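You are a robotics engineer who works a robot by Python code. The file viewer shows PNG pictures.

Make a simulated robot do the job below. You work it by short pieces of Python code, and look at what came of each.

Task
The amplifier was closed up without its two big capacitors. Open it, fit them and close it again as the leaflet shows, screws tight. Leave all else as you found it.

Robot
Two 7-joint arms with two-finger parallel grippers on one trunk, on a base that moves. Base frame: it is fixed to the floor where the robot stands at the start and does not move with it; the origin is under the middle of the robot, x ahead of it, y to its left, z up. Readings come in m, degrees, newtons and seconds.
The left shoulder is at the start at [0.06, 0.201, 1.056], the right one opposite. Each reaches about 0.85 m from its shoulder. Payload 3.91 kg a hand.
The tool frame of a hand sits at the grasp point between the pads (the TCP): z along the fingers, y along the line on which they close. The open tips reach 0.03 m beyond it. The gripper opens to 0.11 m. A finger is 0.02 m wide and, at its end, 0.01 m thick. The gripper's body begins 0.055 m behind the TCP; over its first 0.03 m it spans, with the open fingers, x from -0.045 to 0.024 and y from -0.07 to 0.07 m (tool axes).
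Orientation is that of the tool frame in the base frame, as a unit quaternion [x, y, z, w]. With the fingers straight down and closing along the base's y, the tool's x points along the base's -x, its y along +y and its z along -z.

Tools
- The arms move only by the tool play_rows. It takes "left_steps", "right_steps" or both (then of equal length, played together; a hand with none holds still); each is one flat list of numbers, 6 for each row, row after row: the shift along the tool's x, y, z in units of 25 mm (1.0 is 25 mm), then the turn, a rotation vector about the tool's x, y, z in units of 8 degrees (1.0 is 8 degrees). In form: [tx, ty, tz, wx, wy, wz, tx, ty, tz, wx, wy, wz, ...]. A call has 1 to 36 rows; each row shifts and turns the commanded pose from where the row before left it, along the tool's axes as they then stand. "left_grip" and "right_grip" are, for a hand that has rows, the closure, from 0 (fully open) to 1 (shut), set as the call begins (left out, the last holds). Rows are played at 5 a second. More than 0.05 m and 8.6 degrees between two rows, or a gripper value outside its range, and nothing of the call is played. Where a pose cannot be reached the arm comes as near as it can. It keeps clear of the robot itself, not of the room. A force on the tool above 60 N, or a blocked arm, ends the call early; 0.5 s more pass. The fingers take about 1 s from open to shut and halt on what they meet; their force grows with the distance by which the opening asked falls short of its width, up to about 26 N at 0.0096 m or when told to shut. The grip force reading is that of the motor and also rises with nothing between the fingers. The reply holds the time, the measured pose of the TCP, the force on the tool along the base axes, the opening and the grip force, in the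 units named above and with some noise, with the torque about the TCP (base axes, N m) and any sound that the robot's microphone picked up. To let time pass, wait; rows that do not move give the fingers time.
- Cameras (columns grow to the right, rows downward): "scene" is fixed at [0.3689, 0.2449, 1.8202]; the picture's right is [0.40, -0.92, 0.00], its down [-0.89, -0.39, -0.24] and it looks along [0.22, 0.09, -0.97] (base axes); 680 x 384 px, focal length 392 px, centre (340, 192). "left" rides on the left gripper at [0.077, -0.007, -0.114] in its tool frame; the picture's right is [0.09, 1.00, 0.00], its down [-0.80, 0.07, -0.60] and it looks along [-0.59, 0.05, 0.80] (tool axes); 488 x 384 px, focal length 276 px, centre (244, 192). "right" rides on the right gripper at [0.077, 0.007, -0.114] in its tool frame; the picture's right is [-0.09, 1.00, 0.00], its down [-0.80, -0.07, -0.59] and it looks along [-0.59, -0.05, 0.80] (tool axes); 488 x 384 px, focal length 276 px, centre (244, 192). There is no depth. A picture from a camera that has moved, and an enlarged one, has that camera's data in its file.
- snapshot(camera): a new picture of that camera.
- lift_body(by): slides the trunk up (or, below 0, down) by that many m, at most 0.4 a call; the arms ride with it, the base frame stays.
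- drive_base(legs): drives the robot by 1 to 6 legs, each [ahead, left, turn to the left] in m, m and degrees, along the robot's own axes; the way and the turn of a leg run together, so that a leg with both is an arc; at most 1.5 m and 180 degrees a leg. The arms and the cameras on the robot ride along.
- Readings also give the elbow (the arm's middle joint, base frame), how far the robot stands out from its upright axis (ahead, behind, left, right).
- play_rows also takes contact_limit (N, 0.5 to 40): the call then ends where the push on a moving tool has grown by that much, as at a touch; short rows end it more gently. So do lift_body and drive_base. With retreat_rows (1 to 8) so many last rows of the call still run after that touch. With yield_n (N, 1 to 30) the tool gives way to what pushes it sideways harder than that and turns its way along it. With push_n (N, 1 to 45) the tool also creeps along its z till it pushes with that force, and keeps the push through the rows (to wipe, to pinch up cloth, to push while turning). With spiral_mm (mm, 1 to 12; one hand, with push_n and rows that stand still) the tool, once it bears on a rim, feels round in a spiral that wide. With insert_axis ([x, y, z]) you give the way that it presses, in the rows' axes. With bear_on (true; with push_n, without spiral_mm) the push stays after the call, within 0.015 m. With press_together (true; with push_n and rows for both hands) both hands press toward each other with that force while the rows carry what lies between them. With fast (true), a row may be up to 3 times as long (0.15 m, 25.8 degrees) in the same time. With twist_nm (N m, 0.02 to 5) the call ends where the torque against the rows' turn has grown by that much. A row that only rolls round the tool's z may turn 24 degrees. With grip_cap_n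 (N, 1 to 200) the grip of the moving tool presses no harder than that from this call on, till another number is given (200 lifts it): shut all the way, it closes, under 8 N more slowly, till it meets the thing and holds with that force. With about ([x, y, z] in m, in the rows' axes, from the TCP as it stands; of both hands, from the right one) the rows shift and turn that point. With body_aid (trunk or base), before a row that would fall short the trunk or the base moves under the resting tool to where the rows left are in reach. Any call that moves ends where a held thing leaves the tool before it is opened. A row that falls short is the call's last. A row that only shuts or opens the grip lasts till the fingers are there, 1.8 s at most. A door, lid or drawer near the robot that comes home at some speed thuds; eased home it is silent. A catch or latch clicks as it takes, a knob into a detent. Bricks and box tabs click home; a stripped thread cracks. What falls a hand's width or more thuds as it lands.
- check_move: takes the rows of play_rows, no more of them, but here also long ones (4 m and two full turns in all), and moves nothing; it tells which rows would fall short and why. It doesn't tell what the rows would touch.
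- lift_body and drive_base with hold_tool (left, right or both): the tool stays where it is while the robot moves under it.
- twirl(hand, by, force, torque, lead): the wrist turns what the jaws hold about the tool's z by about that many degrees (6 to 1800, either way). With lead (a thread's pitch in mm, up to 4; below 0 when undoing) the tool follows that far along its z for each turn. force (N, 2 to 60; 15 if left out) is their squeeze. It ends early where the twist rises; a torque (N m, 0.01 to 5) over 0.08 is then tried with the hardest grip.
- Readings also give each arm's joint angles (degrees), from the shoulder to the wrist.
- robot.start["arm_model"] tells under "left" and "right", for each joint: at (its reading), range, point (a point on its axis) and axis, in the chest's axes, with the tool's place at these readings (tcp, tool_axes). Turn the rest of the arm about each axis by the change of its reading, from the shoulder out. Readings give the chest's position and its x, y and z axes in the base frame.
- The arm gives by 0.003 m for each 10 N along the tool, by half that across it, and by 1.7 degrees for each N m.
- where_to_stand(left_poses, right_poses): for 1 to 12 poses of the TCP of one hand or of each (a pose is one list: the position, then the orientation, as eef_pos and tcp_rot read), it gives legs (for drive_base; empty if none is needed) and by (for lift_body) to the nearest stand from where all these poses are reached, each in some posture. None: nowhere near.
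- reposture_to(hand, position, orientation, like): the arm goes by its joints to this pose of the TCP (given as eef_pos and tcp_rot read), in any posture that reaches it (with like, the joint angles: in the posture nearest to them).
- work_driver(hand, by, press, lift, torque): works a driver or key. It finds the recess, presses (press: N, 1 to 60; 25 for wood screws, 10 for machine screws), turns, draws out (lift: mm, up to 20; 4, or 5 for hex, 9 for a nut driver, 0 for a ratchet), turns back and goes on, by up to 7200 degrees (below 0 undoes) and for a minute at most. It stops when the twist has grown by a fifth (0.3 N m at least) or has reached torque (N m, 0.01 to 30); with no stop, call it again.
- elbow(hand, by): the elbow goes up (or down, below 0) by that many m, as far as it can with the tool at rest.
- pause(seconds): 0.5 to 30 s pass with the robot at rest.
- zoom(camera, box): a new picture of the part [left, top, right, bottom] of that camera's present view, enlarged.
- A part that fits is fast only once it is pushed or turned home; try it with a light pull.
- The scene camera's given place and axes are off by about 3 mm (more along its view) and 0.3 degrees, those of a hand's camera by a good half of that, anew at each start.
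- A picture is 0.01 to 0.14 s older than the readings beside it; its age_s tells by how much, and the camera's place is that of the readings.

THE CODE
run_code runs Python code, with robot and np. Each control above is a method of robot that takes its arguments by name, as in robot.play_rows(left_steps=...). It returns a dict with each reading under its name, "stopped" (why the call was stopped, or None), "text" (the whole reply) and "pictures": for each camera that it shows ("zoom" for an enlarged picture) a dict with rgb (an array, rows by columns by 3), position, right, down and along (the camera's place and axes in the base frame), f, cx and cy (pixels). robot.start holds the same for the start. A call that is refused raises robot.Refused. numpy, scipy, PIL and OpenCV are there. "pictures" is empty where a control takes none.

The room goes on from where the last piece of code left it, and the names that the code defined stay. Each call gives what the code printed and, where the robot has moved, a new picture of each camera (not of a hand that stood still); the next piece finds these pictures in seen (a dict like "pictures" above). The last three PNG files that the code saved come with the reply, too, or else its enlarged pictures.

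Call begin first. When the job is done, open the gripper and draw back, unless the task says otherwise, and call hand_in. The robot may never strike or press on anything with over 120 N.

Request:
begin()

```text
The code runs in /workdir/runs/start0.
time: 0.0
left_eef_pos: [0.3606, 0.3364, 1.0824]
left_tcp_rot: [-0.001, 1.0, -0.001, -0.001]
left_force: [0.1, -0.7, -0.1]
left_ft_torque: [-0.03, 0.01, 0.01]
left_finger_gap: 0.1099
left_gripper_force: 0.0
left_joint angles: [5.2, -0.2, -3.6, 103.9, -20.6, 74.1, -3.5]
left_elbow: [0.0587, 0.316, 1.3729]
right_eef_pos: [0.4434, 0.0513, 1.0734]
right_tcp_rot: [0.001, 1.0, 0.0, 0.0]
right_force: [0.6, -0.1, -0.5]
right_ft_torque: [0.02, -0.02, 0.01]
right_finger_gap: 0.1098
right_gripper_force: 0.1
right_joint angles: [-36.2, 39.1, 4.8, 77.5, -18.7, 77.5, 46.7]
right_elbow: [0.234, -0.176, 1.3455]
trunk travel left (down, up): [-0.5, 0.09]
robot x, y, heading: [0.0001, 0.0005, 0.0]
stands out: [0.496, 0.287, 0.406, 0.297]
chest position: [0.0015, 0.0005, 1.0554]
chest axes: [[1.0, 0.0, -0.0015], [0.0, 1.0, -0.0009], [0.0015, 0.0009, 1.0]]
at 0 s; pictures: scene, right, left
```

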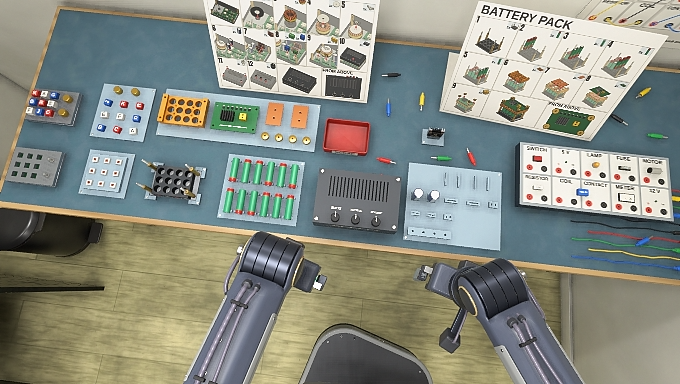

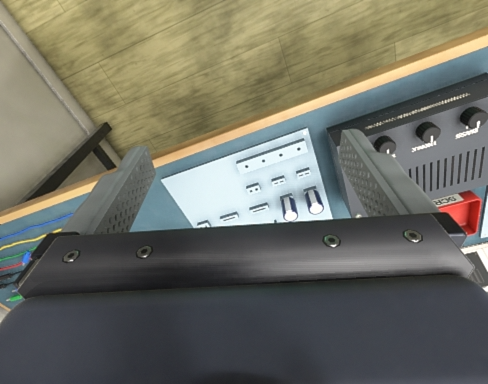

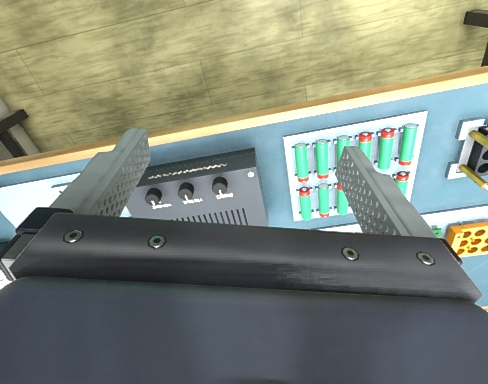

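```python
from PIL import Image
def sv(p,name):
    Image.fromarray(np.asarray(p['rgb']).astype(np.uint8)).save(name)
r=robot.zoom(camera='scene',box=[200,0,390,110]); sv(r['pictures']['zoom'],'a.png')
r=robot.zoom(camera='scene',box=[300,110,520,260]); sv(r['pictures']['zoom'],'b.png')
r=robot.zoom(camera='scene',box=[370,60,490,175]); sv(r['pictures']['zoom'],'c.png')
print(r['text'])
print(robot.start.keys())
print(robot.start['arm_model'])
print({k:v for k,v in r['pictures']['zoom'].items() if k!='rgb'}, r['pictures']['zoom']['rgb'].shape)
```

```text
3.34 times; it has an f, cx and cy of its own
dict_keys(['stopped', 'text', 'time', 'left_eef_pos', 'left_tcp_rot', 'left_force', 'left_ft_torque', 'left_finger_gap', 'left_gripper_force', 'left_joint angles', 'left_elbow', 'right_eef_pos', 'right_tcp_rot', 'right_force', 'right_ft_torque', 'right_finger_gap', 'right_gripper_force', 'right_joint angles', 'right_elbow', 'trunk travel left (down, up)', 'robot x, y, heading', 'stands out', 'chest position', 'chest axes', 'pictures', 'arm_model'])
{'left': {'at': [5.16, -0.2, -3.63, 103.94, -20.64, 74.07, -3.46], 'range': [[-129.0, 129.0], [-84.0, 118.0], [-147.0, 147.0], [2.0, 152.0], [-164.0, 164.0], [-115.0, 115.0], [-172.0, 172.0]], 'point': [[0.0586, 0.1454, -0.1507], [0.0584, 0.2005, 0.0005], [0.0579, 0.2351, 0.0958], [0.0567, 0.316, 0.3181], [0.1526, 0.3218, 0.2909], [0.3564, 0.3341, 0.2332], [0.3565, 0.3342, 0.1631]], 'axis': [[-0.0014, 0.3421, 0.9397], [-0.0894, 0.9359, -0.3408], [0.0049, -0.3418, -0.9398], [-0.1522, 0.9286, -0.3385], [-0.9604, -0.0581, 0.2724], [-0.0602, 0.9982, 0.0007], [-0.0021, -0.0008, 1.0]], 'slides': [False, False, False, False, False, False, False], 'tcp': [0.3568, 0.3343, 0.0281], 'tool_axes': [[-1.0, 0.0001, -0.0021], [0.0001, 1.0, 0.0008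], [0.0021, 0.0008, -1.0]]}, 'right': {'at': [-36.24, 39.14, 4.82, 77.48, -18.69, 77.47, 46.69], 'range': [[-129.0, 129.0], [-84.0, 118.0], [-147.0, 147.0], [2.0, 152.0], [-164.0, 164.0], [-115.0, 115.0], [-172.0, 172.0]], 'point': [[0.0586, -0.147, -0.151], [0.0584, -0.2024, 0.0001], [0.1099, -0.1939, 0.0871], [0.23, -0.174, 0.2899], [0.297, -0.1031, 0.2686], [0.4393, 0.0475, 0.2232], [0.4395, 0.0476, 0.1532]], 'axis': [[0.0014, 0.3437, -0.9391], [-0.5916, 0.7574, 0.2764], [0.5078, 0.0838, 0.8574], [-0.6421, 0.7004, 0.3118], [0.6708, 0.7102, -0.2139], [-0.7272, 0.6865, -0.0013], [0.0031, 0.0014, -1.0]], 'slides': [False, False, False, False, False, False, False], 'tcp': [0.44, 0.0478, 0.0182], 'tool_axes': [[-1.0, 0.0007, -0.0031], [0.0007, 1.0, 0.0014], [0.0031, 0.0014, -1.0]]}}
{'position': array([0.3689, 0.2449, 1.8202]), 'right': array([ 0.3963, -0.9181,  0.    ]), 'down': array([-0.8923, -0.3852, -0.2355]), 'along': array([ 0.2162,  0.0933, -0.9719]), 'f': 1307.6, 'cx': 39.5, 'cy': 440.8, 'age_s': 0.097} (384, 680, 3)
at 0 s; pictures: a.png, b.png, c.png
```

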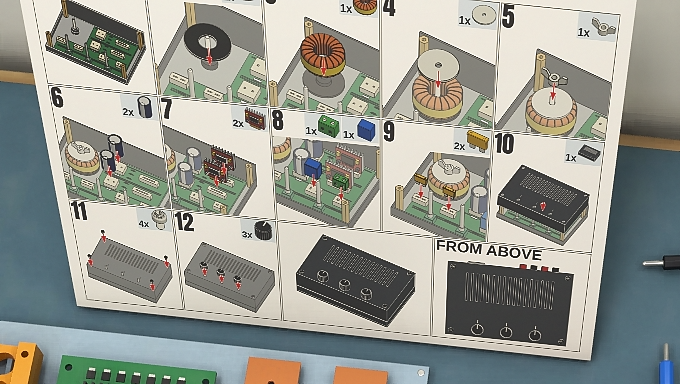

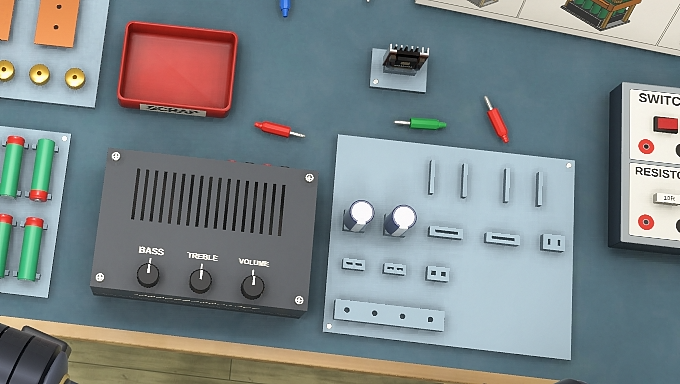

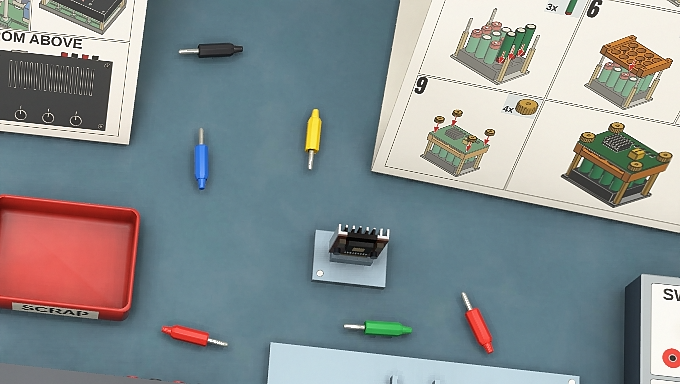

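```python
r=robot.zoom(camera='scene',box=[205,15,300,70]); sv(r['pictures']['zoom'],'a.png')
r=robot.zoom(camera='scene',box=[210,50,305,105]); sv(r['pictures']['zoom'],'b.png')
r=robot.zoom(camera='scene',box=[285,35,390,105]); sv(r['pictures']['zoom'],'c.png')
```

```text
at 0 s; pictures: a.png, b.png, c.png
```

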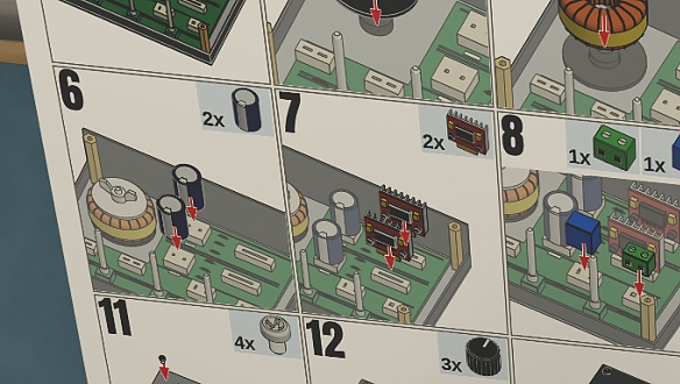

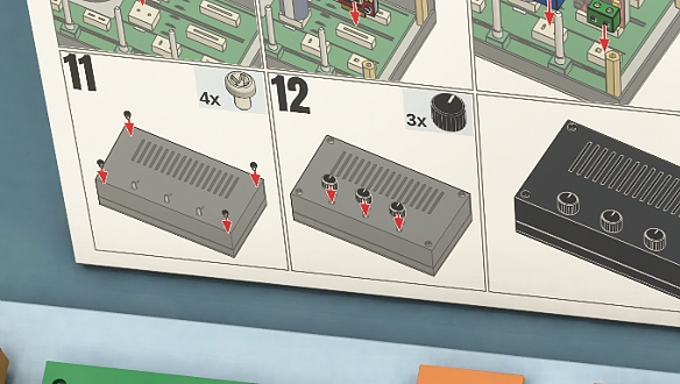

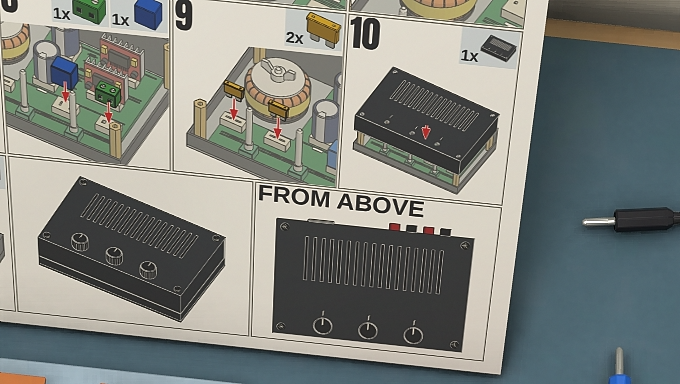

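```python
r=robot.zoom(camera='scene',box=[300,160,415,240]); sv(r['pictures']['zoom'],'a.png')
r=robot.zoom(camera='scene',box=[395,155,515,255]); sv(r['pictures']['zoom'],'b.png')
r=robot.zoom(camera='scene',box=[480,100,680,300]); sv(r['pictures']['zoom'],'c.png')
```

```text
at 0 s; pictures: a.png, b.png, c.png
```

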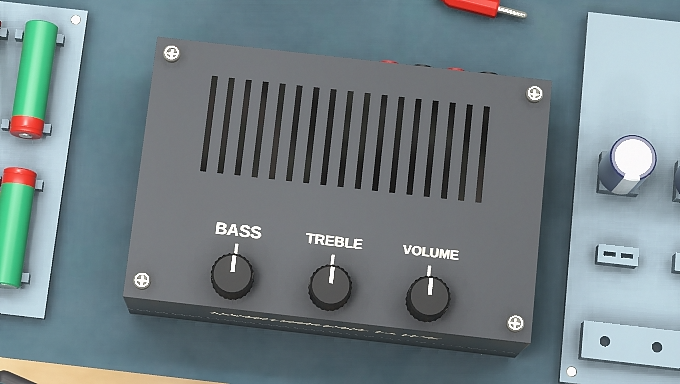

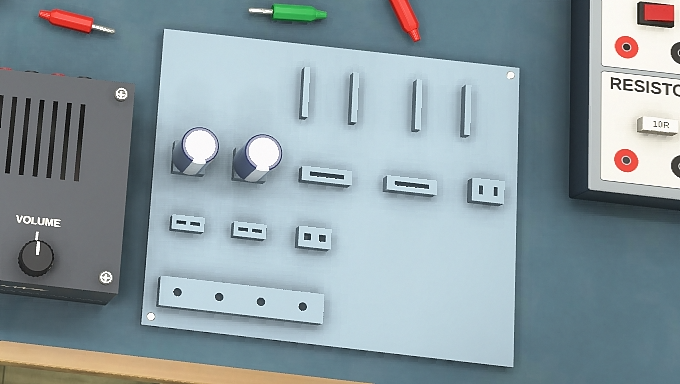

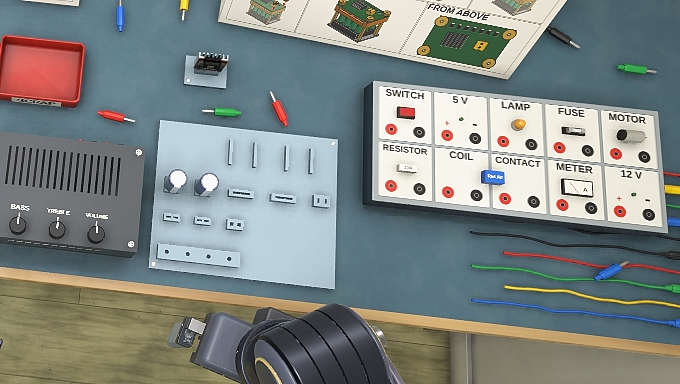

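```python
r=robot.zoom(camera='scene',box=[0,0,230,130]); sv(r['pictures']['zoom'],'a.png')
r=robot.zoom(camera='scene',box=[0,80,320,260]); sv(r['pictures']['zoom'],'b.png')
r=robot.zoom(camera='scene',box=[380,0,680,170]); sv(r['pictures']['zoom'],'c.png')
```

```text
at 0 s; pictures: a.png, b.png, c.png
```

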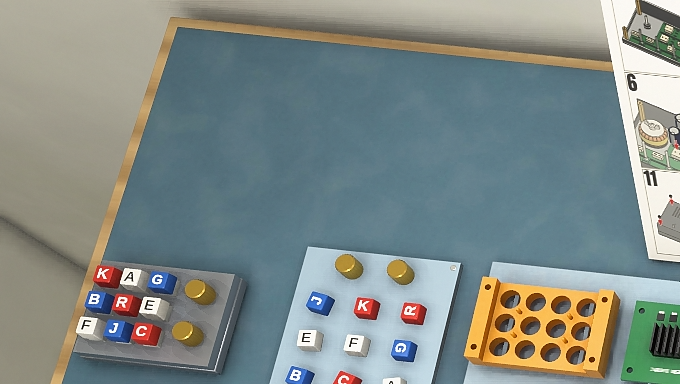

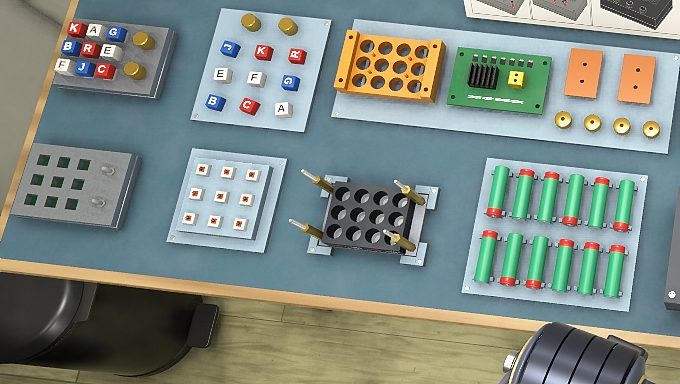

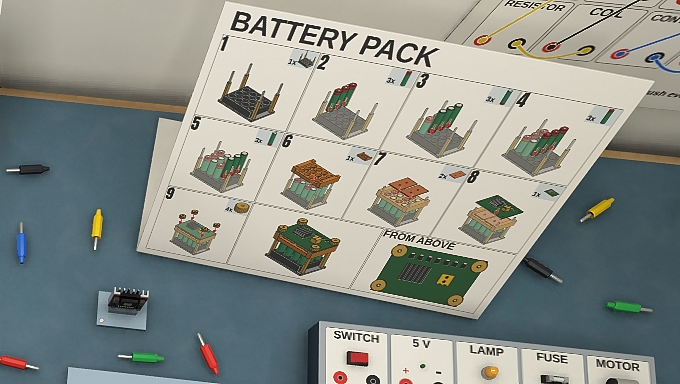

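```python
from scipy.spatial.transform import Rotation as Rot
import cv2, time
np.set_printoptions(precision=4,suppress=True,linewidth=150)
def ray(p,u,v):
    d=np.array(p['along'])+np.array(p['right'])*(u-p['cx'])/p['f']+np.array(p['down'])*(v-p['cy'])/p['f']
    return np.array(p['position'],float), d/np.linalg.norm(d)
def onz(p,u,v,z):
    o,d=ray(p,u,v); return o+d*(z-o[2])/d[2]
def proj(p,X):
    d=np.array(X,float)-np.array(p['position']); a=d@np.array(p['along'])
    return np.array([p['cx']+p['f']*(d@np.array(p['right']))/a, p['cy']+p['f']*(d@np.array(p['down']))/a])
def tri(obs):
    A=np.zeros((3,3));b=np.zeros(3)
    for p,u,v in obs:
        o,d=ray(p,u,v); M=np.eye(3)-np.outer(d,d); A+=M; b+=M@o
    X=np.linalg.solve(A,b)
    return X,[np.round(proj(p,X)-np.array([u,v]),1) for p,u,v in obs]
S0=robot.start['pictures']
sc=S0['scene']
for k in S0: print(k,{a:b for a,b in S0[k].items() if a!='rgb'})
r=robot.zoom(camera='right',box=[150,70,488,260]); ZR=r['pictures']['zoom']; sv(ZR,'a.png')
r=robot.zoom(camera='left',box=[120,120,300,240]); ZL=r['pictures']['zoom']; sv(ZL,'b.png')
r=robot.zoom(camera='scene',box=[300,140,520,265]); ZS=r['pictures']['zoom']; sv(ZS,'c.png')
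```

```text
scene {'position': array([0.3689, 0.2449, 1.8202]), 'right': array([ 0.3963, -0.9181,  0.    ]), 'down': array([-0.8923, -0.3852, -0.2355]), 'along': array([ 0.2162,  0.0933, -0.9719]), 'f': 391.6, 'cx': 340.0, 'cy': 192.0, 'age_s': 0.097}
right {'position': array([0.3666, 0.0579, 1.1852]), 'right': array([0.0887, 0.9961, 0.0002]), 'down': array([ 0.7998, -0.0714,  0.596 ]), 'along': array([ 0.5937, -0.0526, -0.803 ]), 'f': 276.1, 'cx': 244.0, 'cy': 192.0, 'age_s': 0.104}
left {'position': array([0.2824, 0.3308, 1.1958]), 'right': array([-0.0871,  0.9962, -0.0014]), 'down': array([0.802, 0.071, 0.593]), 'along': array([ 0.5909,  0.0506, -0.8051]), 'f': 276.1, 'cx': 244.0, 'cy': 192.0, 'age_s': 0.104}
at 0 s; pictures: a.png, b.png, c.png
```

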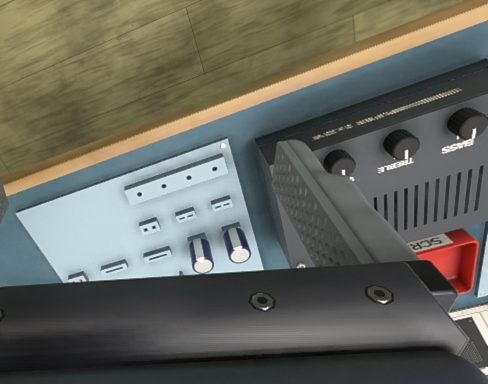

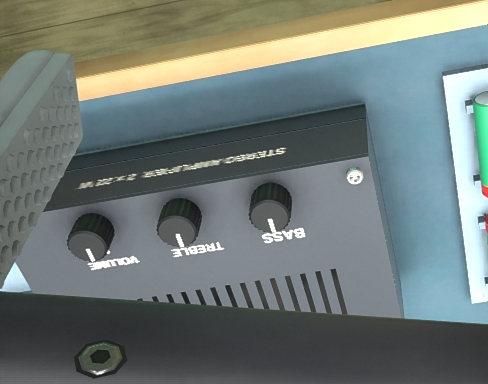

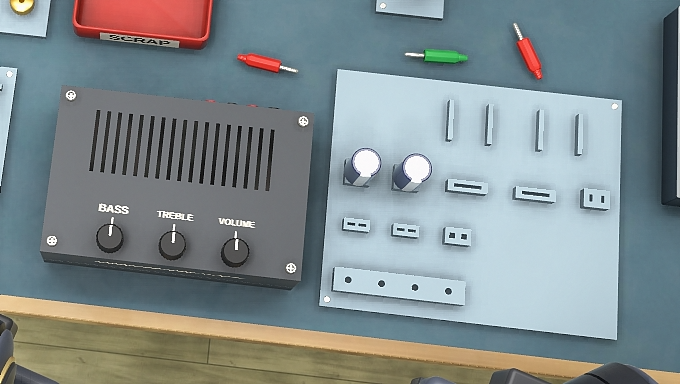

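```python
print('screw FL',tri([(ZS,51.5,240.5),(ZL,355,177)]))
print('bass top',tri([(ZS,109,236),(ZL,270,214),(ZR,468,128)]))
print('treble top',tri([(ZS,172,244),(ZL,178,229),(ZR,403,149)]))
print('vol top',tri([(ZS,235,251),(ZL,89,244),(ZR,342,167)]))
print('mat dot',tri([(ZS,327,299.5),(ZR,223,146)]))
print('mat corner',tri([(ZS,617,339),(ZR,16,213)]))
print('cap1',tri([(ZS,366,162),(ZR,240,254)]))
print('cap2',tri([(ZS,417,168),(ZR,203,265)]))
print('hole1',tri([(ZS,348,280),(ZR,215,169)]))
print('hole4',tri([(ZS,448,291),(ZR,138,193)]))
```

```text
screw FL (array([0.4969, 0.362 , 0.8604]), [array([3.2, 1.8]), array([5.4, 1.2])])
bass top (array([0.5171, 0.3189, 0.872 ]), [array([4.4, 2.1]), array([6.5, 1.7]), array([ 0.8, -0.6])])
treble top (array([0.5302, 0.2701, 0.8741]), [array([4.3, 2.6]), array([6.4, 2.4]), array([ 0.9, -0.7])])
vol top (array([0.5435, 0.2221, 0.8754]), [array([3.7, 3.9]), array([6.8, 2. ]), array([0.6, 0.6])])
mat dot (array([0.5542, 0.1353, 0.7896]), [array([ 0.9, -0.4]), array([ 0.6, -0.6])])
mat corner (array([ 0.6195, -0.1052,  0.79  ]), [array([2.9, 1.7]), array([ 2.3, -0.1])])
cap1 (array([0.6671, 0.1514, 0.8359]), [array([ 1.4, -0.2]), array([ 0.9, -0.6])])
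cap2 (array([0.679 , 0.1099, 0.8369]), [array([ 2. , -0.1]), array([ 1.2, -0.7])])
hole1 (array([0.5749, 0.1259, 0.8007]), [array([ 1.2, -0.3]), array([ 0.8, -0.7])])
hole4 (array([0.6017, 0.0417, 0.793 ]), [array([2.7, 0. ]), array([ 1.8, -1. ])])
at 0 s; pictures: none, as the robot has not moved
```

```python
for nm,(u,v) in dict(BL=(62,87),BR=(314,113),FR=(301,279),FL=(40,250),sBL=(71,95.5),sBR=(303,121),sFR=(291,268),sFL=(51.5,240.5)).items():
    print(nm,onz(ZS,u,v,0.86))
e1=onz(sc,0,207,0.79);e2=onz(sc,680,285,0.79);print(e1,e2,np.degrees(np.arctan2((e2-e1)[0],-(e2-e1)[1])))
for nm,(u,v) in dict(m1=(338,69),m2=(622,100),m3=(617,339),m4=(319,306)).items():
    print(nm,onz(ZS,u,v,0.79))
print('base front',onz(sc,345,325,0.3),onz(sc,345,325,0.15))
ST={'r':robot.start}
def upd(r):
    if 'left_eef_pos' in r: ST['r']=r
    return r
def pose(h):
    r=ST['r']; return np.array(r[h+'_eef_pos'],float), Rot.from_quat(r[h+'_tcp_rot']).as_matrix()
D0=np.diag([-1.,1,-1])
def Rz(a): return Rot.from_euler('z',a,degrees=True).as_matrix()
def Rx(a): return Rot.from_euler('x',a,degrees=True).as_matrix()
def Ry(a): return Rot.from_euler('y',a,degrees=True).as_matrix()
def Rd(yaw,pitch=0,roll=0):
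    # pitch>0: fingers lean to point ahead (away from robot at yaw 0)
    return Rz(yaw)@Ry(-pitch)@Rx(roll)@D0
def mkrows(p0,R0,p1,R1,step=0.03,astep=7.0,n=None):
    rv=Rot.from_matrix(R0.T@R1).as_rotvec(); ang=np.degrees(np.linalg.norm(rv))
    if n is None: n=max(1,int(np.ceil(np.linalg.norm(p1-p0)/step-1e-9)),int(np.ceil(ang/astep-1e-9)))
    rows=[];R=R0.copy()
    for i in range(n):
        rows.append(list(R.T@((p1-p0)/n)/0.025)+list(np.degrees(rv/n)/8))
        R=R@Rot.from_rotvec(rv/n).as_matrix()
    return rows
def flat(rows): return [float(x) for r in rows for x in r]
def brief(r,h=None):
    for hh in ([h] if h else ['left','right']):
        R=Rot.from_quat(r[hh+'_tcp_rot']).as_matrix()
        yaw=np.degrees(np.arctan2(-R[0,1],R[1,1]))
        print(hh,'p',np.array(r[hh+'_eef_pos']),'z',np.round(R[:,2],3),'yaw %.1f'%yaw,'F',r[hh+'_force'],'T',r[hh+'_ft_torque'],'gap',r[hh+'_finger_gap'],'gf',r[hh+'_gripper_force'],'t',r['time'], 'STOP '+str(r['stopped']) if r['stopped'] else '')
def go(h,p=None,R=None,grip=None,step=0.03,astep=7.0,hold=0,quiet=False,**kw):
    p0,R0=pose(h)
    p=p0 if p is None else np.array(p,float); R=R0 if R is None else R
    rows=mkrows(p0,R0,p,R,step,astep)+[[0]*6]*hold
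    for i in range(0,len(rows),36):
        a={h+'_steps':flat(rows[i:i+36])}
        if grip is not None: a[h+'_grip']=float(grip)
        r=upd(robot.play_rows(**a,**kw))
        if r['stopped']: break
    if not quiet: brief(r,h)
    return r
def chk(h,p,R):
    p0,R0=pose(h)
    r=robot.check_move(**{h+'_steps':flat(mkrows(p0,R0,np.array(p,float),R,0.05,8.5))}); print(r['text']); return r
print(robot.start['text'])
```

```text
BL [0.6189 0.41   0.86  ]
BR [0.6812 0.209  0.86  ]
FR [0.5481 0.1685 0.86  ]
FL [0.4865 0.3703 0.86  ]
sBL [0.6152 0.4001 0.86  ]
sBR [0.6711 0.2149 0.86  ]
sFR [0.5531 0.1791 0.86  ]
sFL [0.4973 0.365  0.86  ]
[0.1987 1.1646 0.79  ] [ 0.7181 -0.5522  0.79  ] 16.8318967419923
m1 [0.7507 0.2015 0.79  ]
m2 [ 0.824  -0.0414  0.79  ]
m3 [ 0.6198 -0.1025  0.79  ]
m4 [0.5456 0.1403 0.79  ]
base front [0.2507 0.1737 0.3   ] [0.239  0.1667 0.15  ]
time: 0.0
left_eef_pos: [0.3606, 0.3364, 1.0824]
left_tcp_rot: [-0.001, 1.0, -0.001, -0.001]
left_force: [0.1, -0.7, -0.1]
left_ft_torque: [-0.03, 0.01, 0.01]
left_finger_gap: 0.1099
left_gripper_force: 0.0
left_joint angles: [5.2, -0.2, -3.6, 103.9, -20.6, 74.1, -3.5]
left_elbow: [0.0587, 0.316, 1.3729]
right_eef_pos: [0.4434, 0.0513, 1.0734]
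right_tcp_rot: [0.001, 1.0, 0.0, 0.0]
right_force: [0.6, -0.1, -0.5]
right_ft_torque: [0.02, -0.02, 0.01]
right_finger_gap: 0.1098
right_gripper_force: 0.1
right_joint angles: [-36.2, 39.1, 4.8, 77.5, -18.7, 77.5, 46.7]
right_elbow: [0.234, -0.176, 1.3455]
trunk travel left (down, up): [-0.5, 0.09]
robot x, y, heading: [0.0001, 0.0005, 0.0]
stands out: [0.496, 0.287, 0.406, 0.297]
chest position: [0.0015, 0.0005, 1.0554]
chest axes: [[1.0, 0.0, -0.0015], [0.0, 1.0, -0.0009], [0.0015, 0.0009, 1.0]]
at 0 s; pictures: none, as the robot has not moved
```

```python
TH=17.0; O=np.array([0.584,0.289,0]); RB=Rz(TH)
def W(x,y,z): return O+RB@np.array([x,y,z],float)
def B(p): return RB.T@(np.array(p,float)-O)
r=upd(robot.drive_base(legs=[[0,0,17],[0.12,0.066,0]])); print(r['text'])
print(B(r['left_eef_pos']),B(r['right_eef_pos']))
```

```text
time: 2.6
left_eef_pos: [0.345, 0.5246, 1.0821]
left_tcp_rot: [-0.148, 0.989, -0.001, -0.002]
left_force: [-0.1, 0.3, 0.1]
left_ft_torque: [0.02, 0.02, -0.03]
left_finger_gap: 0.1099
left_gripper_force: 0.1
left_joint angles: [5.2, -0.2, -3.6, 103.9, -20.6, 74.2, -3.5]
left_elbow: [0.0601, 0.4194, 1.3753]
right_eef_pos: [0.5072, 0.2747, 1.0702]
right_tcp_rot: [-0.147, 0.989, -0.001, 0.0]
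right_force: [-0.1, -0.2, 0.1]
right_ft_torque: [-0.02, 0.0, -0.02]
right_finger_gap: 0.1098
right_gripper_force: 0.1
right_joint angles: [-36.2, 39.3, 4.8, 77.4, -18.7, 77.6, 46.7]
right_elbow: [0.3691, 0.002, 1.3467]
trunk travel left (down, up): [-0.5, 0.09]
robot x, y, heading: [0.0952, 0.0933, 16.8]
stands out: [0.497, 0.287, 0.407, 0.297]
chest position: [0.0992, 0.0994, 1.0557]
chest axes: [[0.9567, 0.2912, -0.0019], [-0.2912, 0.9567, -0.0011], [0.0015, 0.0016, 1.0]]
[-0.1597  0.2952  1.0821] [-0.0776  0.0088  1.0702]
at 3 s; pictures: scene, right, left
```

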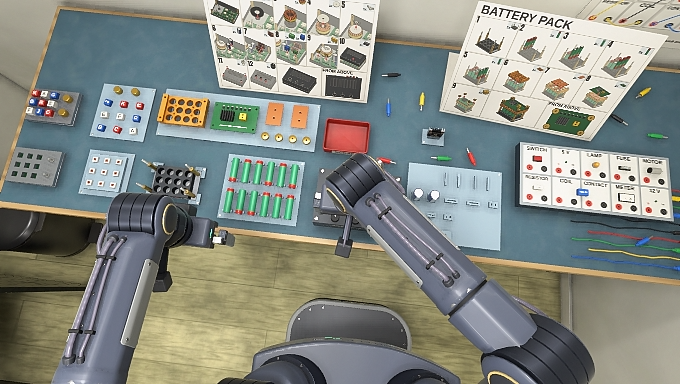

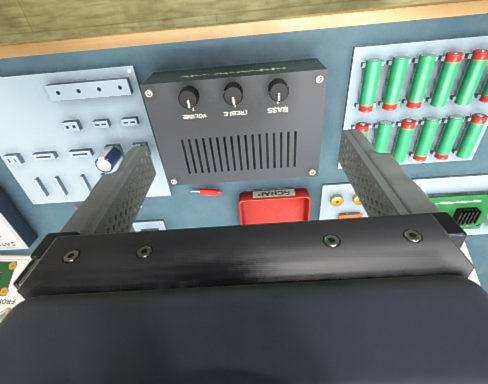

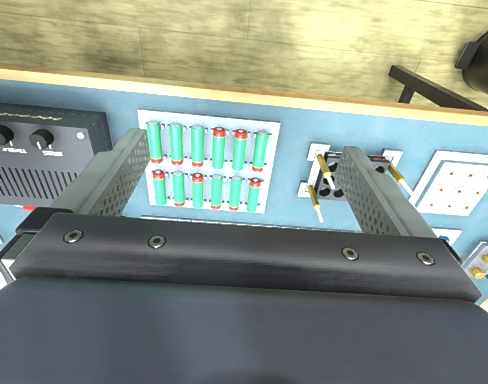

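```python
print(B(onz(sc,217,88,0.79)),B(onz(sc,367,102,0.79)))
P_R1=seen['right']
r=robot.zoom(camera='right',box=[130,45,340,210]); ZR1=r['pictures']['zoom']; sv(ZR1,'a.png')
r=go('left',W(0.03,0.22,1.06),Rd(TH,45))
```

```text
[0.2978 0.4362 0.79  ] [0.3019 0.0007 0.79  ]
left p [0.5458 0.5069 1.0612] z [ 0.678  0.202 -0.707] yaw 16.7 F [1.2, -0.2, -0.9] T [0.02, 0.02, -0.05] gap 0.1099 gf 0.2 t 5.2
at 5 s; pictures: scene, left, a.png
```

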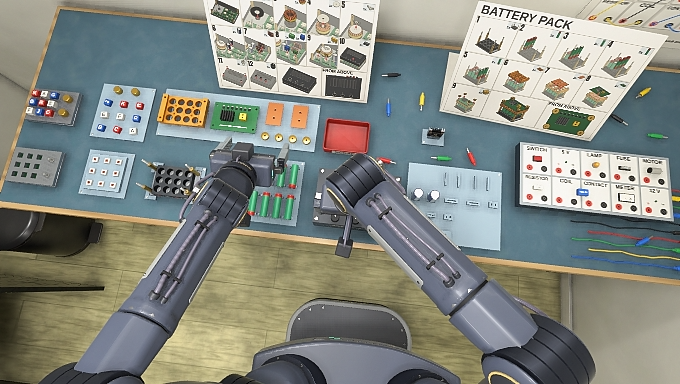

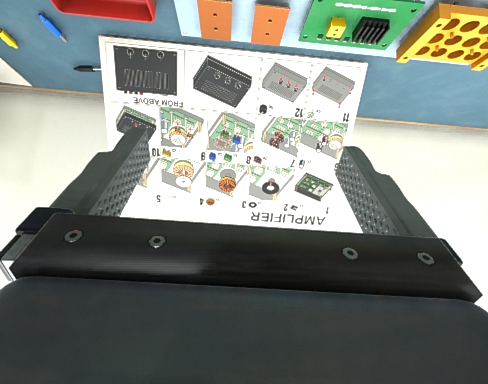

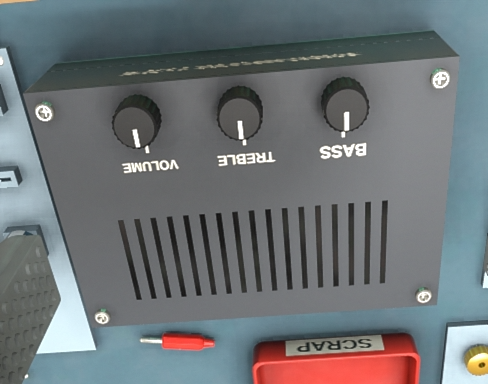

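```python
def zs(cam,box,name,rot=False):
    r=robot.zoom(camera=cam,box=[int(b) for b in box]); p=r['pictures']['zoom']
    im=Image.fromarray(np.asarray(p['rgb']).astype(np.uint8))
    if rot: im=im.rotate(180)
    im.save(name); return p
r=go('left',W(0.14,0.30,1.0),Rd(TH,50))
zs('left',[120,20,370,220],'a.png',True)
```

```text
left p [0.6297 0.6183 0.9999] z [ 0.734  0.226 -0.641] yaw 17.1 F [0.5, 0.7, -0.9] T [0.01, 0.03, 0.03] gap 0.1099 gf 0.1 t 7.0
at 7 s; pictures: scene, left, a.png
```

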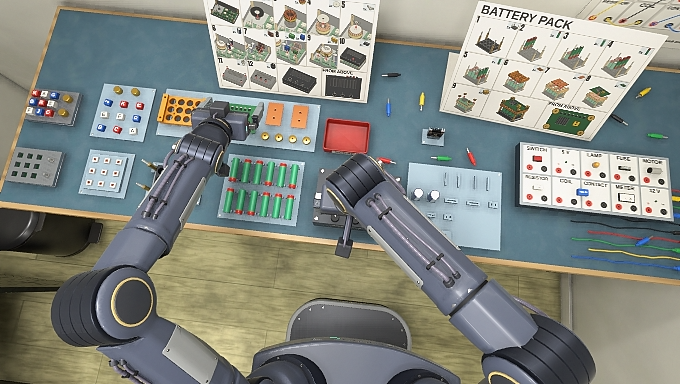

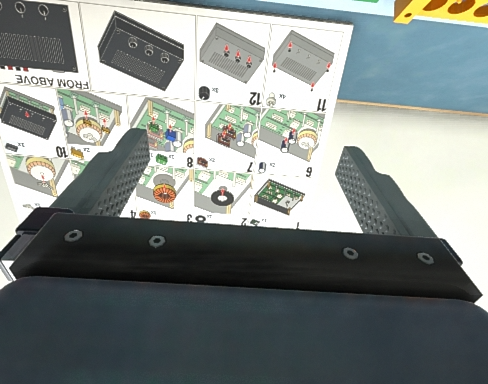

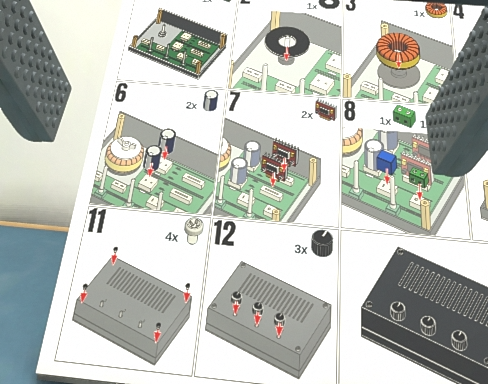

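```python
zs('left',[250,105,330,180],'a.png',True)
zs('left',[185,100,265,175],'b.png',True)
zs('left',[245,165,320,225],'c.png',True)
```

```text
at 7 s; pictures: a.png, b.png, c.png
```

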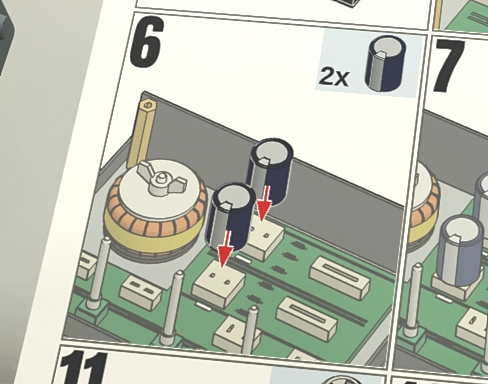

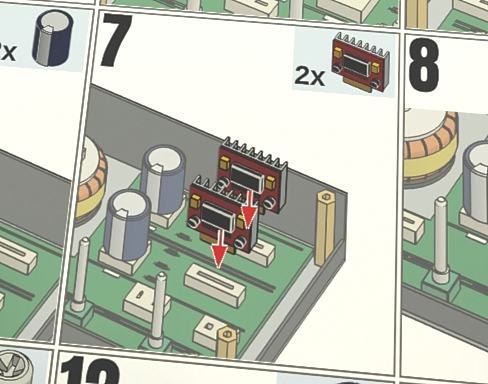

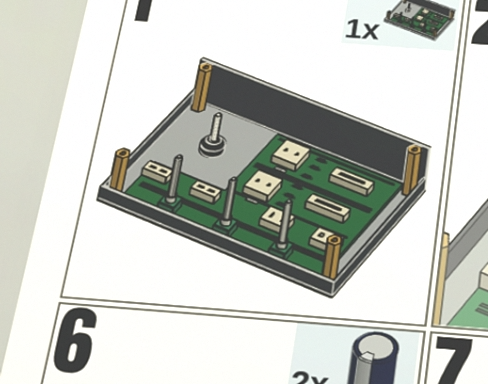

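```python
r=go('left',W(-0.05,0.30,1.12),Rd(TH+20,35))
r=go('right',W(-0.10,-0.45,1.2),Rd(TH-35,35))
```

```text
left p [0.4488 0.5604 1.1226] z [ 0.454  0.349 -0.82 ] yaw 37.3 F [0.3, -0.1, -0.8] T [-0.03, -0.01, 0.0] gap 0.1099 gf 0.1 t 9.2 
right p [ 0.6215 -0.1716  1.197 ] z [ 0.545 -0.172 -0.821] yaw -17.8 F [0.1, 0.1, -0.7] T [-0.04, -0.01, -0.02] gap 0.1098 gf 0.0 t 13.3
at 13 s; pictures: scene, right, left
```

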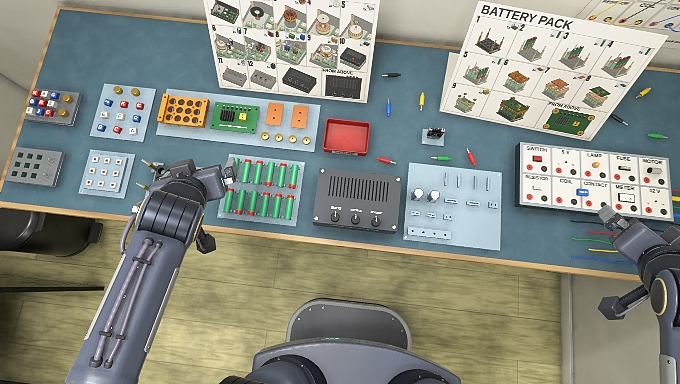

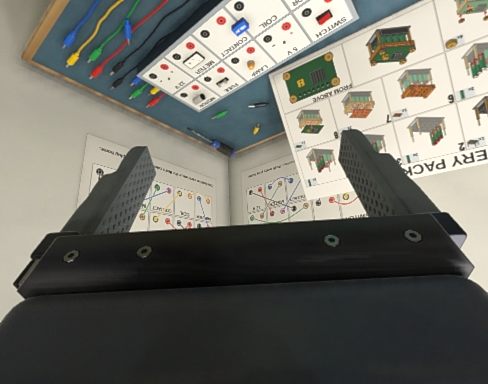

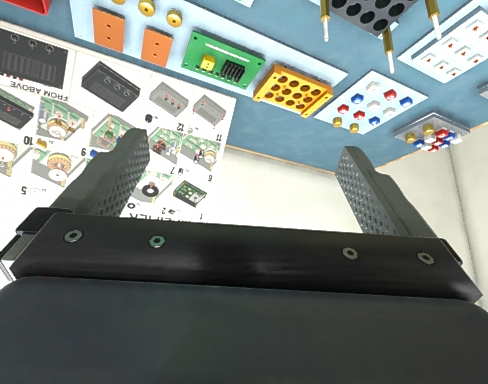

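```python
PZ=zs('right',[175,110,255,173],'a.png',True)
zs('right',[0,0,280,220],'b.png',True)
P_R2=seen['right']
print(B(onz(P_R2,190,130,0.80)),B(onz(P_R2,234,155,0.80)),B(onz(P_R2,230,157,0.79)),B(onz(P_R2,20,58,0.79)))
```

```text
[ 0.2733 -0.9328  0.8   ] [ 0.492  -0.9487  0.8   ] [ 0.5095 -0.9832  0.79  ] [-0.1275 -0.9817  0.79  ]
at 13 s; pictures: a.png, b.png
```

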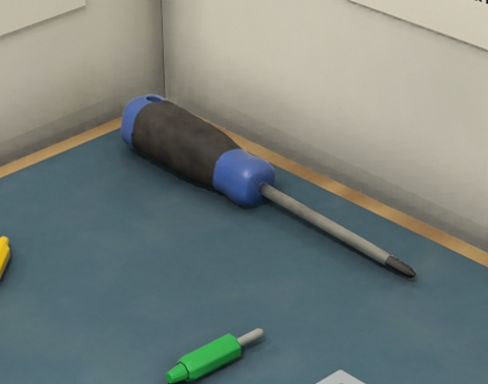

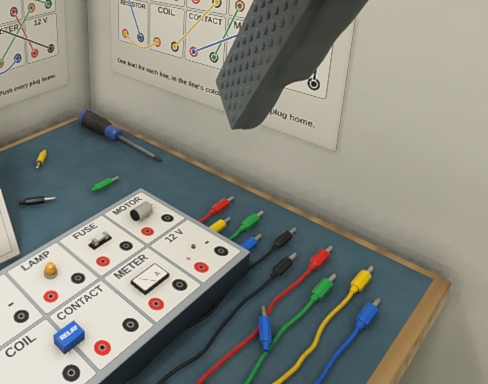

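```python
r=go('right',W(-0.12,-0.2,1.1),Rd(TH,20))
r=go('right',W(-0.10,-0.085,0.915),Rd(TH,25))
p=robot.snapshot(camera='right')['pictures']['right']; P_R3=p
c=proj(p,W(-0.062,-0.097,0.86)); print(c)
ZR3=zs('right',[c[0]-40,c[1]-32,c[0]+40,c[1]+32],'a.png',True)
```

```text
right p [0.5296 0.063  1.1   ] z [ 0.327  0.094 -0.941] yaw 16.6 F [-0.4, -0.2, -1.0] T [-0.02, -0.01, 0.02] gap 0.1098 gf 0.0 t 16.3 
right p [0.5084 0.1779 0.9166] z [ 0.408  0.124 -0.905] yaw 17.1 F [0.3, 0.2, -0.1] T [0.05, -0.01, 0.01] gap 0.1098 gf 0.0 t 18.5 
[230.4482 145.2134]
at 19 s; pictures: scene, right, a.png
```

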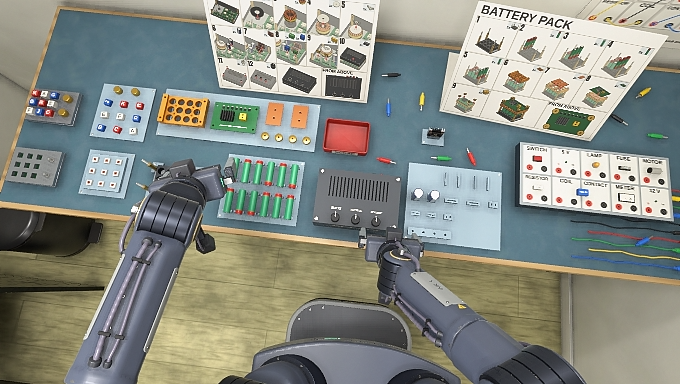

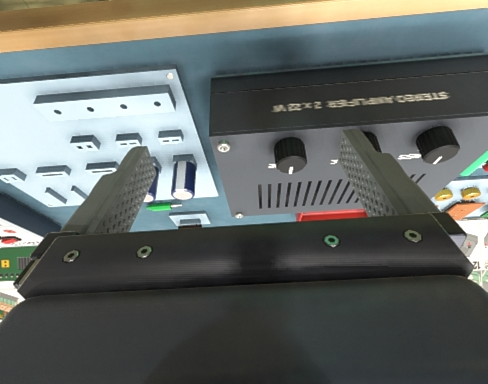

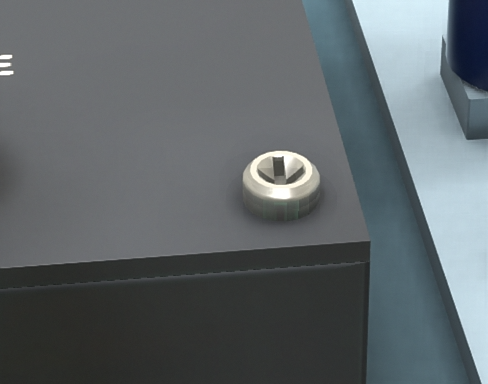

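```python
for i in range(4):
    r=upd(robot.pause(seconds=0.5)); print(r['right_eef_pos'],r['right_tcp_rot'],r['right_force'],r['right_ft_torque'],r['chest position'])
for i in range(3):
    r=robot.snapshot(camera='right'); p=r['pictures']['right']; print(p['position'],p['right'],p['along'], list(r.keys()))
print(r['text'])
```

```text
[0.5085, 0.1779, 0.9167] [-0.145, 0.965, 0.032, 0.215] [-0.8, -0.5, 0.6] [0.0, 0.0, 0.0] [0.0988, 0.0988, 1.0564]
[0.5085, 0.1779, 0.9168] [-0.145, 0.965, 0.032, 0.215] [0.4, -0.5, -0.4] [0.0, 0.0, -0.02] [0.0988, 0.0988, 1.0564]
[0.5085, 0.1779, 0.9168] [-0.145, 0.965, 0.032, 0.215] [0.3, -0.3, 1.3] [0.03, 0.01, 0.03] [0.0988, 0.0988, 1.0564]
[0.5085, 0.1779, 0.9168] [-0.145, 0.965, 0.032, 0.215] [1.6, 0.3, 0.0] [0.01, -0.02, -0.02] [0.0988, 0.0988, 1.0564]
[0.3941 0.1484 0.9871] [-0.2159  0.9757  0.0358] [ 0.8548  0.2065 -0.4759] ['stopped', 'text', 'taken', 'pictures']
[0.3941 0.1484 0.9871] [-0.2159  0.9757  0.0358] [ 0.8548  0.2065 -0.4759] ['stopped', 'text', 'taken', 'pictures']
[0.3941 0.1484 0.9871] [-0.2159  0.9757  0.0358] [ 0.8548  0.2065 -0.4759] ['stopped', 'text', 'taken', 'pictures']
taken
at 21 s; pictures: scene
```

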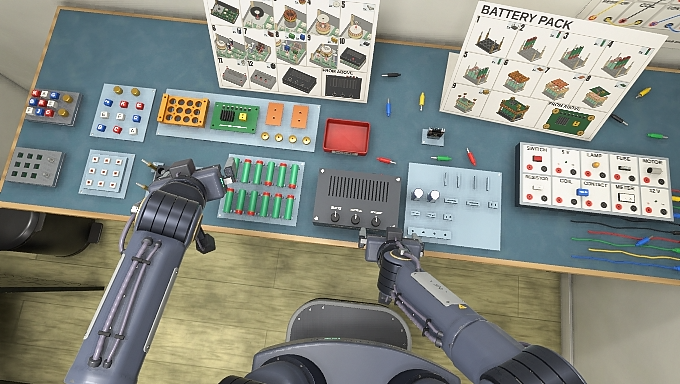

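```python
NOM={}
def camnom(h):
    # nominal camera in tool frame, from picture data and readings
    p=robot.snapshot(camera=h)['pictures'][h]; t,R=pose(h)
    C=np.array([p['right'],p['down'],p['along']]).T
    return R.T@(np.array(p['position'])-t), R.T@C
for h in ['left','right']:
    NOM[h]=camnom(h); print(NOM[h])
def look_pose(h,X,yaw,pitch,dist,row=110,roll=0):
    # TCP pose so that X shows at (244,row) at given distance
    R=Rd(yaw,pitch,roll); c,C=NOM[h]
    d=C@np.array([0,(row-192)/276.1,1]); d/=np.linalg.norm(d)
    return np.array(X)-R@(c+d*dist),R
def zat(h,X,half=40,name=None,rot=False,p=None):
    if p is None: p=robot.snapshot(camera=h)['pictures'][h]
    c=proj(p,X); Wd,Hd=(680,384) if h=='scene' else (488,384)
    hw=half; hh=half*Hd/Wd
    cx=np.clip(c[0],hw,Wd-hw); cy=np.clip(c[1],hh,Hd-hh)
    r=robot.zoom(camera=h,box=[int(round(cx-hw)),int(round(cy-hh)),int(round(cx+hw)),int(round(cy+hh))]); z=r['pictures']['zoom']
    if name:
        im=Image.fromarray(np.asarray(z['rgb']).astype(np.uint8))
        if rot: im=im.rotate(180)
        im.save(name)
    return z
def mosaic(ims,name,cols=3,scale=1.0):
    ims=[np.asarray(i['rgb'] if isinstance(i,dict) else i).astype(np.uint8) for i in ims]
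    H=max(i.shape[0] for i in ims);Wd=max(i.shape[1] for i in ims); rows=(len(ims)+cols-1)//cols
    M=np.zeros((H*rows,Wd*cols,3),np.uint8)
    for k,i in enumerate(ims): M[(k//cols)*H:(k//cols)*H+i.shape[0],(k%cols)*Wd:(k%cols)*Wd+i.shape[1]]=i
    im=Image.fromarray(M)
    if scale!=1: im=im.resize((int(im.width*scale),int(im.height*scale)),Image.LANCZOS)
    im.save(name)
BAR=W(-0.056,-0.198,0.80)
CAL={'right':[],'left':[]}
go('right',W(-0.10,-0.12,0.97),Rd(TH,10),quiet=True)
for yaw,pitch,dist,row in [(0,0,0.26,110),(0,-15,0.25,170),(0,15,0.29,50),(50,0,0.26,140),(90,0,0.28,110),(-45,0,0.26,140),(-85,0,0.28,110)]:
    p,R=look_pose('right',BAR,TH+yaw,pitch,dist,row); p[2]=max(p[2],0.93)
    r=go('right',p,R,hold=2)
    CAL['right'].append(zat('right',BAR,70))
mosaic(CAL['right'],'a.png',4,0.7)
```

```text
(array([ 0.076 , -0.0052, -0.1132]), array([[ 0.0872, -0.8007, -0.5926],
       [ 0.9962,  0.0712,  0.0503],
       [ 0.0019, -0.5947,  0.8039]]))
(array([ 0.077 ,  0.0054, -0.1137]), array([[-0.0881, -0.8005, -0.5928],
       [ 0.9961, -0.0701, -0.0534],
       [ 0.0011, -0.5953,  0.8035]]))
right p [0.576  0.0824 0.9295] z [ 0.  0. -1.] yaw 17.0 F [-0.2, 0.3, 0.0] T [-0.01, -0.01, -0.02] gap 0.1098 gf 0.1 t 22.7 
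right p [0.5616 0.0818 0.9325] z [-0.251 -0.078 -0.965] yaw 17.2 F [0.3, 0.2, 0.3] T [-0.01, -0.01, -0.01] gap 0.1098 gf 0.1 t 23.7 
right p [0.5732 0.0794 0.9727] z [ 0.249  0.077 -0.965] yaw 16.8 F [-0.3, -0.4, -0.3] T [-0.04, 0.0, 0.02] gap 0.1098 gf 0.2 t 25.2 
right p [0.5693 0.0497 0.9285] z [-0.002 -0.001 -1.   ] yaw 67.2 F [0.2, -0.5, -0.2] T [0.0, -0.01, -0.01] gap 0.1098 gf 0.0 t 27.3 
right p [0.5898 0.0643 0.9517] z [ 0.004 -0.008 -1.   ] yaw 107.0 F [0.0, 0.2, 0.3] T [0.04, 0.02, 0.04] gap 0.1098 gf 0.0 t 29.0 
right p [0.5599 0.1064 0.9306] z [ 0.005  0.005 -1.   ] yaw -28.1 F [0.3, 0.8, 0.0] T [0.05, 0.0, -0.01] gap 0.1098 gf 0.2 t 33.7 
right p [0.5852 0.1003 0.9482] z [-0.001  0.006 -1.   ] yaw -68.4 F [0.1, 1.1, -0.3] T [-0.01, 0.0, -0.02] gap 0.1098 gf 0.0 t 35.4
at 35 s; pictures: scene, right, a.png
```

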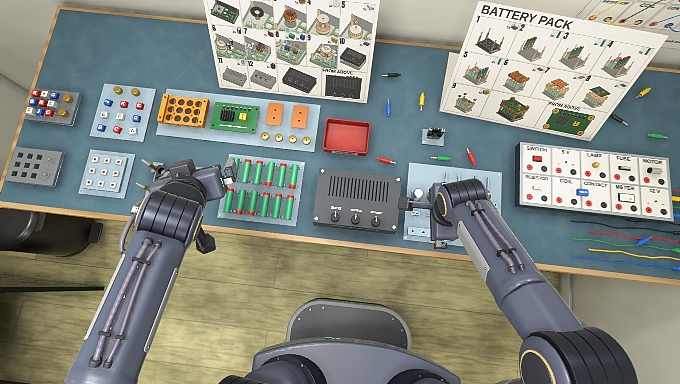

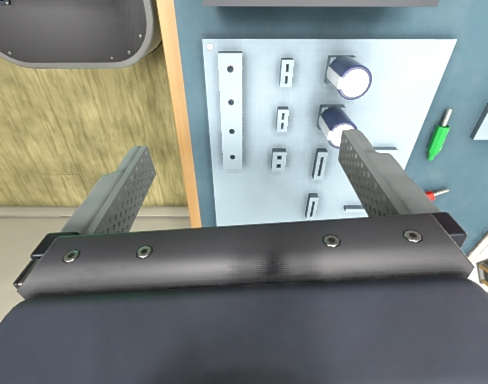

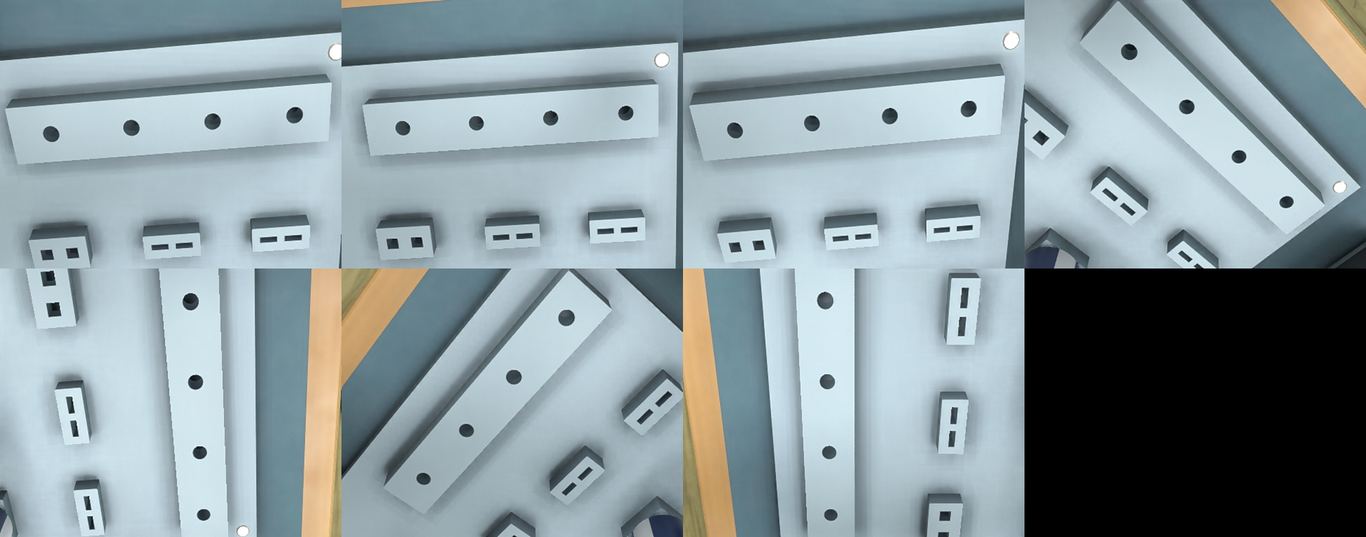

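```python
go('right',W(-0.10,-0.25,1.02),Rd(TH,0),quiet=True)
go('right',W(-0.12,-0.48,1.05),Rd(TH,0))
go('left',W(-0.10,-0.05,1.03),Rd(TH,0))
for yaw,pitch,dist,row in [(0,0,0.26,110),(0,-18,0.25,170),(0,20,0.29,50),(45,0,0.27,140),(80,0,0.28,110),(-45,0,0.26,140),(-90,0,0.28,110)]:
    p,R=look_pose('left',BAR,TH+yaw,pitch,dist,row); p[2]=max(p[2],0.93)
    r=go('left',p,R,hold=2)
    CAL['left'].append(zat('left',BAR,70))
mosaic(CAL['left'],'a.png',4,0.7)
```

```text
right p [ 0.6115 -0.2043  1.0467] z [-0.002 -0.002 -1.   ] yaw 17.2 F [-0.2, -0.8, -0.6] T [-0.03, 0.0, -0.02] gap 0.1098 gf 0.1 t 40.8 
left p [0.503  0.2088 1.0292] z [-0.008 -0.003 -1.   ] yaw 16.9 F [0.2, 0.2, -0.2] T [0.03, 0.0, -0.01] gap 0.1099 gf 0.1 t 44.4 
left p [0.5772 0.0793 0.93  ] z [ 0.006 -0.001 -1.   ] yaw 17.0 F [0.2, 0.6, 0.8] T [-0.01, 0.02, 0.01] gap 0.1099 gf 0.0 t 46.6 
left p [0.5671 0.0726 0.9314] z [-0.296 -0.09  -0.951] yaw 17.1 F [-0.5, 0.0, 0.6] T [0.01, -0.01, -0.01] gap 0.1099 gf 0.0 t 47.8 
left p [0.5588 0.0749 0.9734] z [ 0.321  0.104 -0.941] yaw 17.1 F [0.1, -0.4, -0.6] T [0.03, 0.01, 0.02] gap 0.1099 gf 0.1 t 49.6 
left p [0.5723 0.0451 0.9305] z [ 0.005 -0.001 -1.   ] yaw 62.0 F [-0.4, 0.0, -0.5] T [0.02, 0.05, 0.0] gap 0.1099 gf 0.0 t 51.4 
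left p [0.5959 0.0647 0.9492] z [-0.003 -0.003 -1.   ] yaw 97.0 F [0.3, 0.5, -0.6] T [-0.01, 0.01, 0.02] gap 0.1099 gf 0.0 t 52.9 
left p [0.5519 0.0954 0.9299] z [-0.     0.006 -1.   ] yaw -28.4 F [0.0, 0.6, 0.6] T [-0.02, 0.0, 0.04] gap 0.1099 gf 0.0 t 57.0 
left p [0.5815 0.1026 0.9496] z [ 0.  0. -1.] yaw -72.6 F [0.8, 0.2, 1.2] T [-0.05, -0.02, 0.0] gap 0.1099 gf 0.0 t 59.0
at 59 s; pictures: scene, right, left, a.png
```

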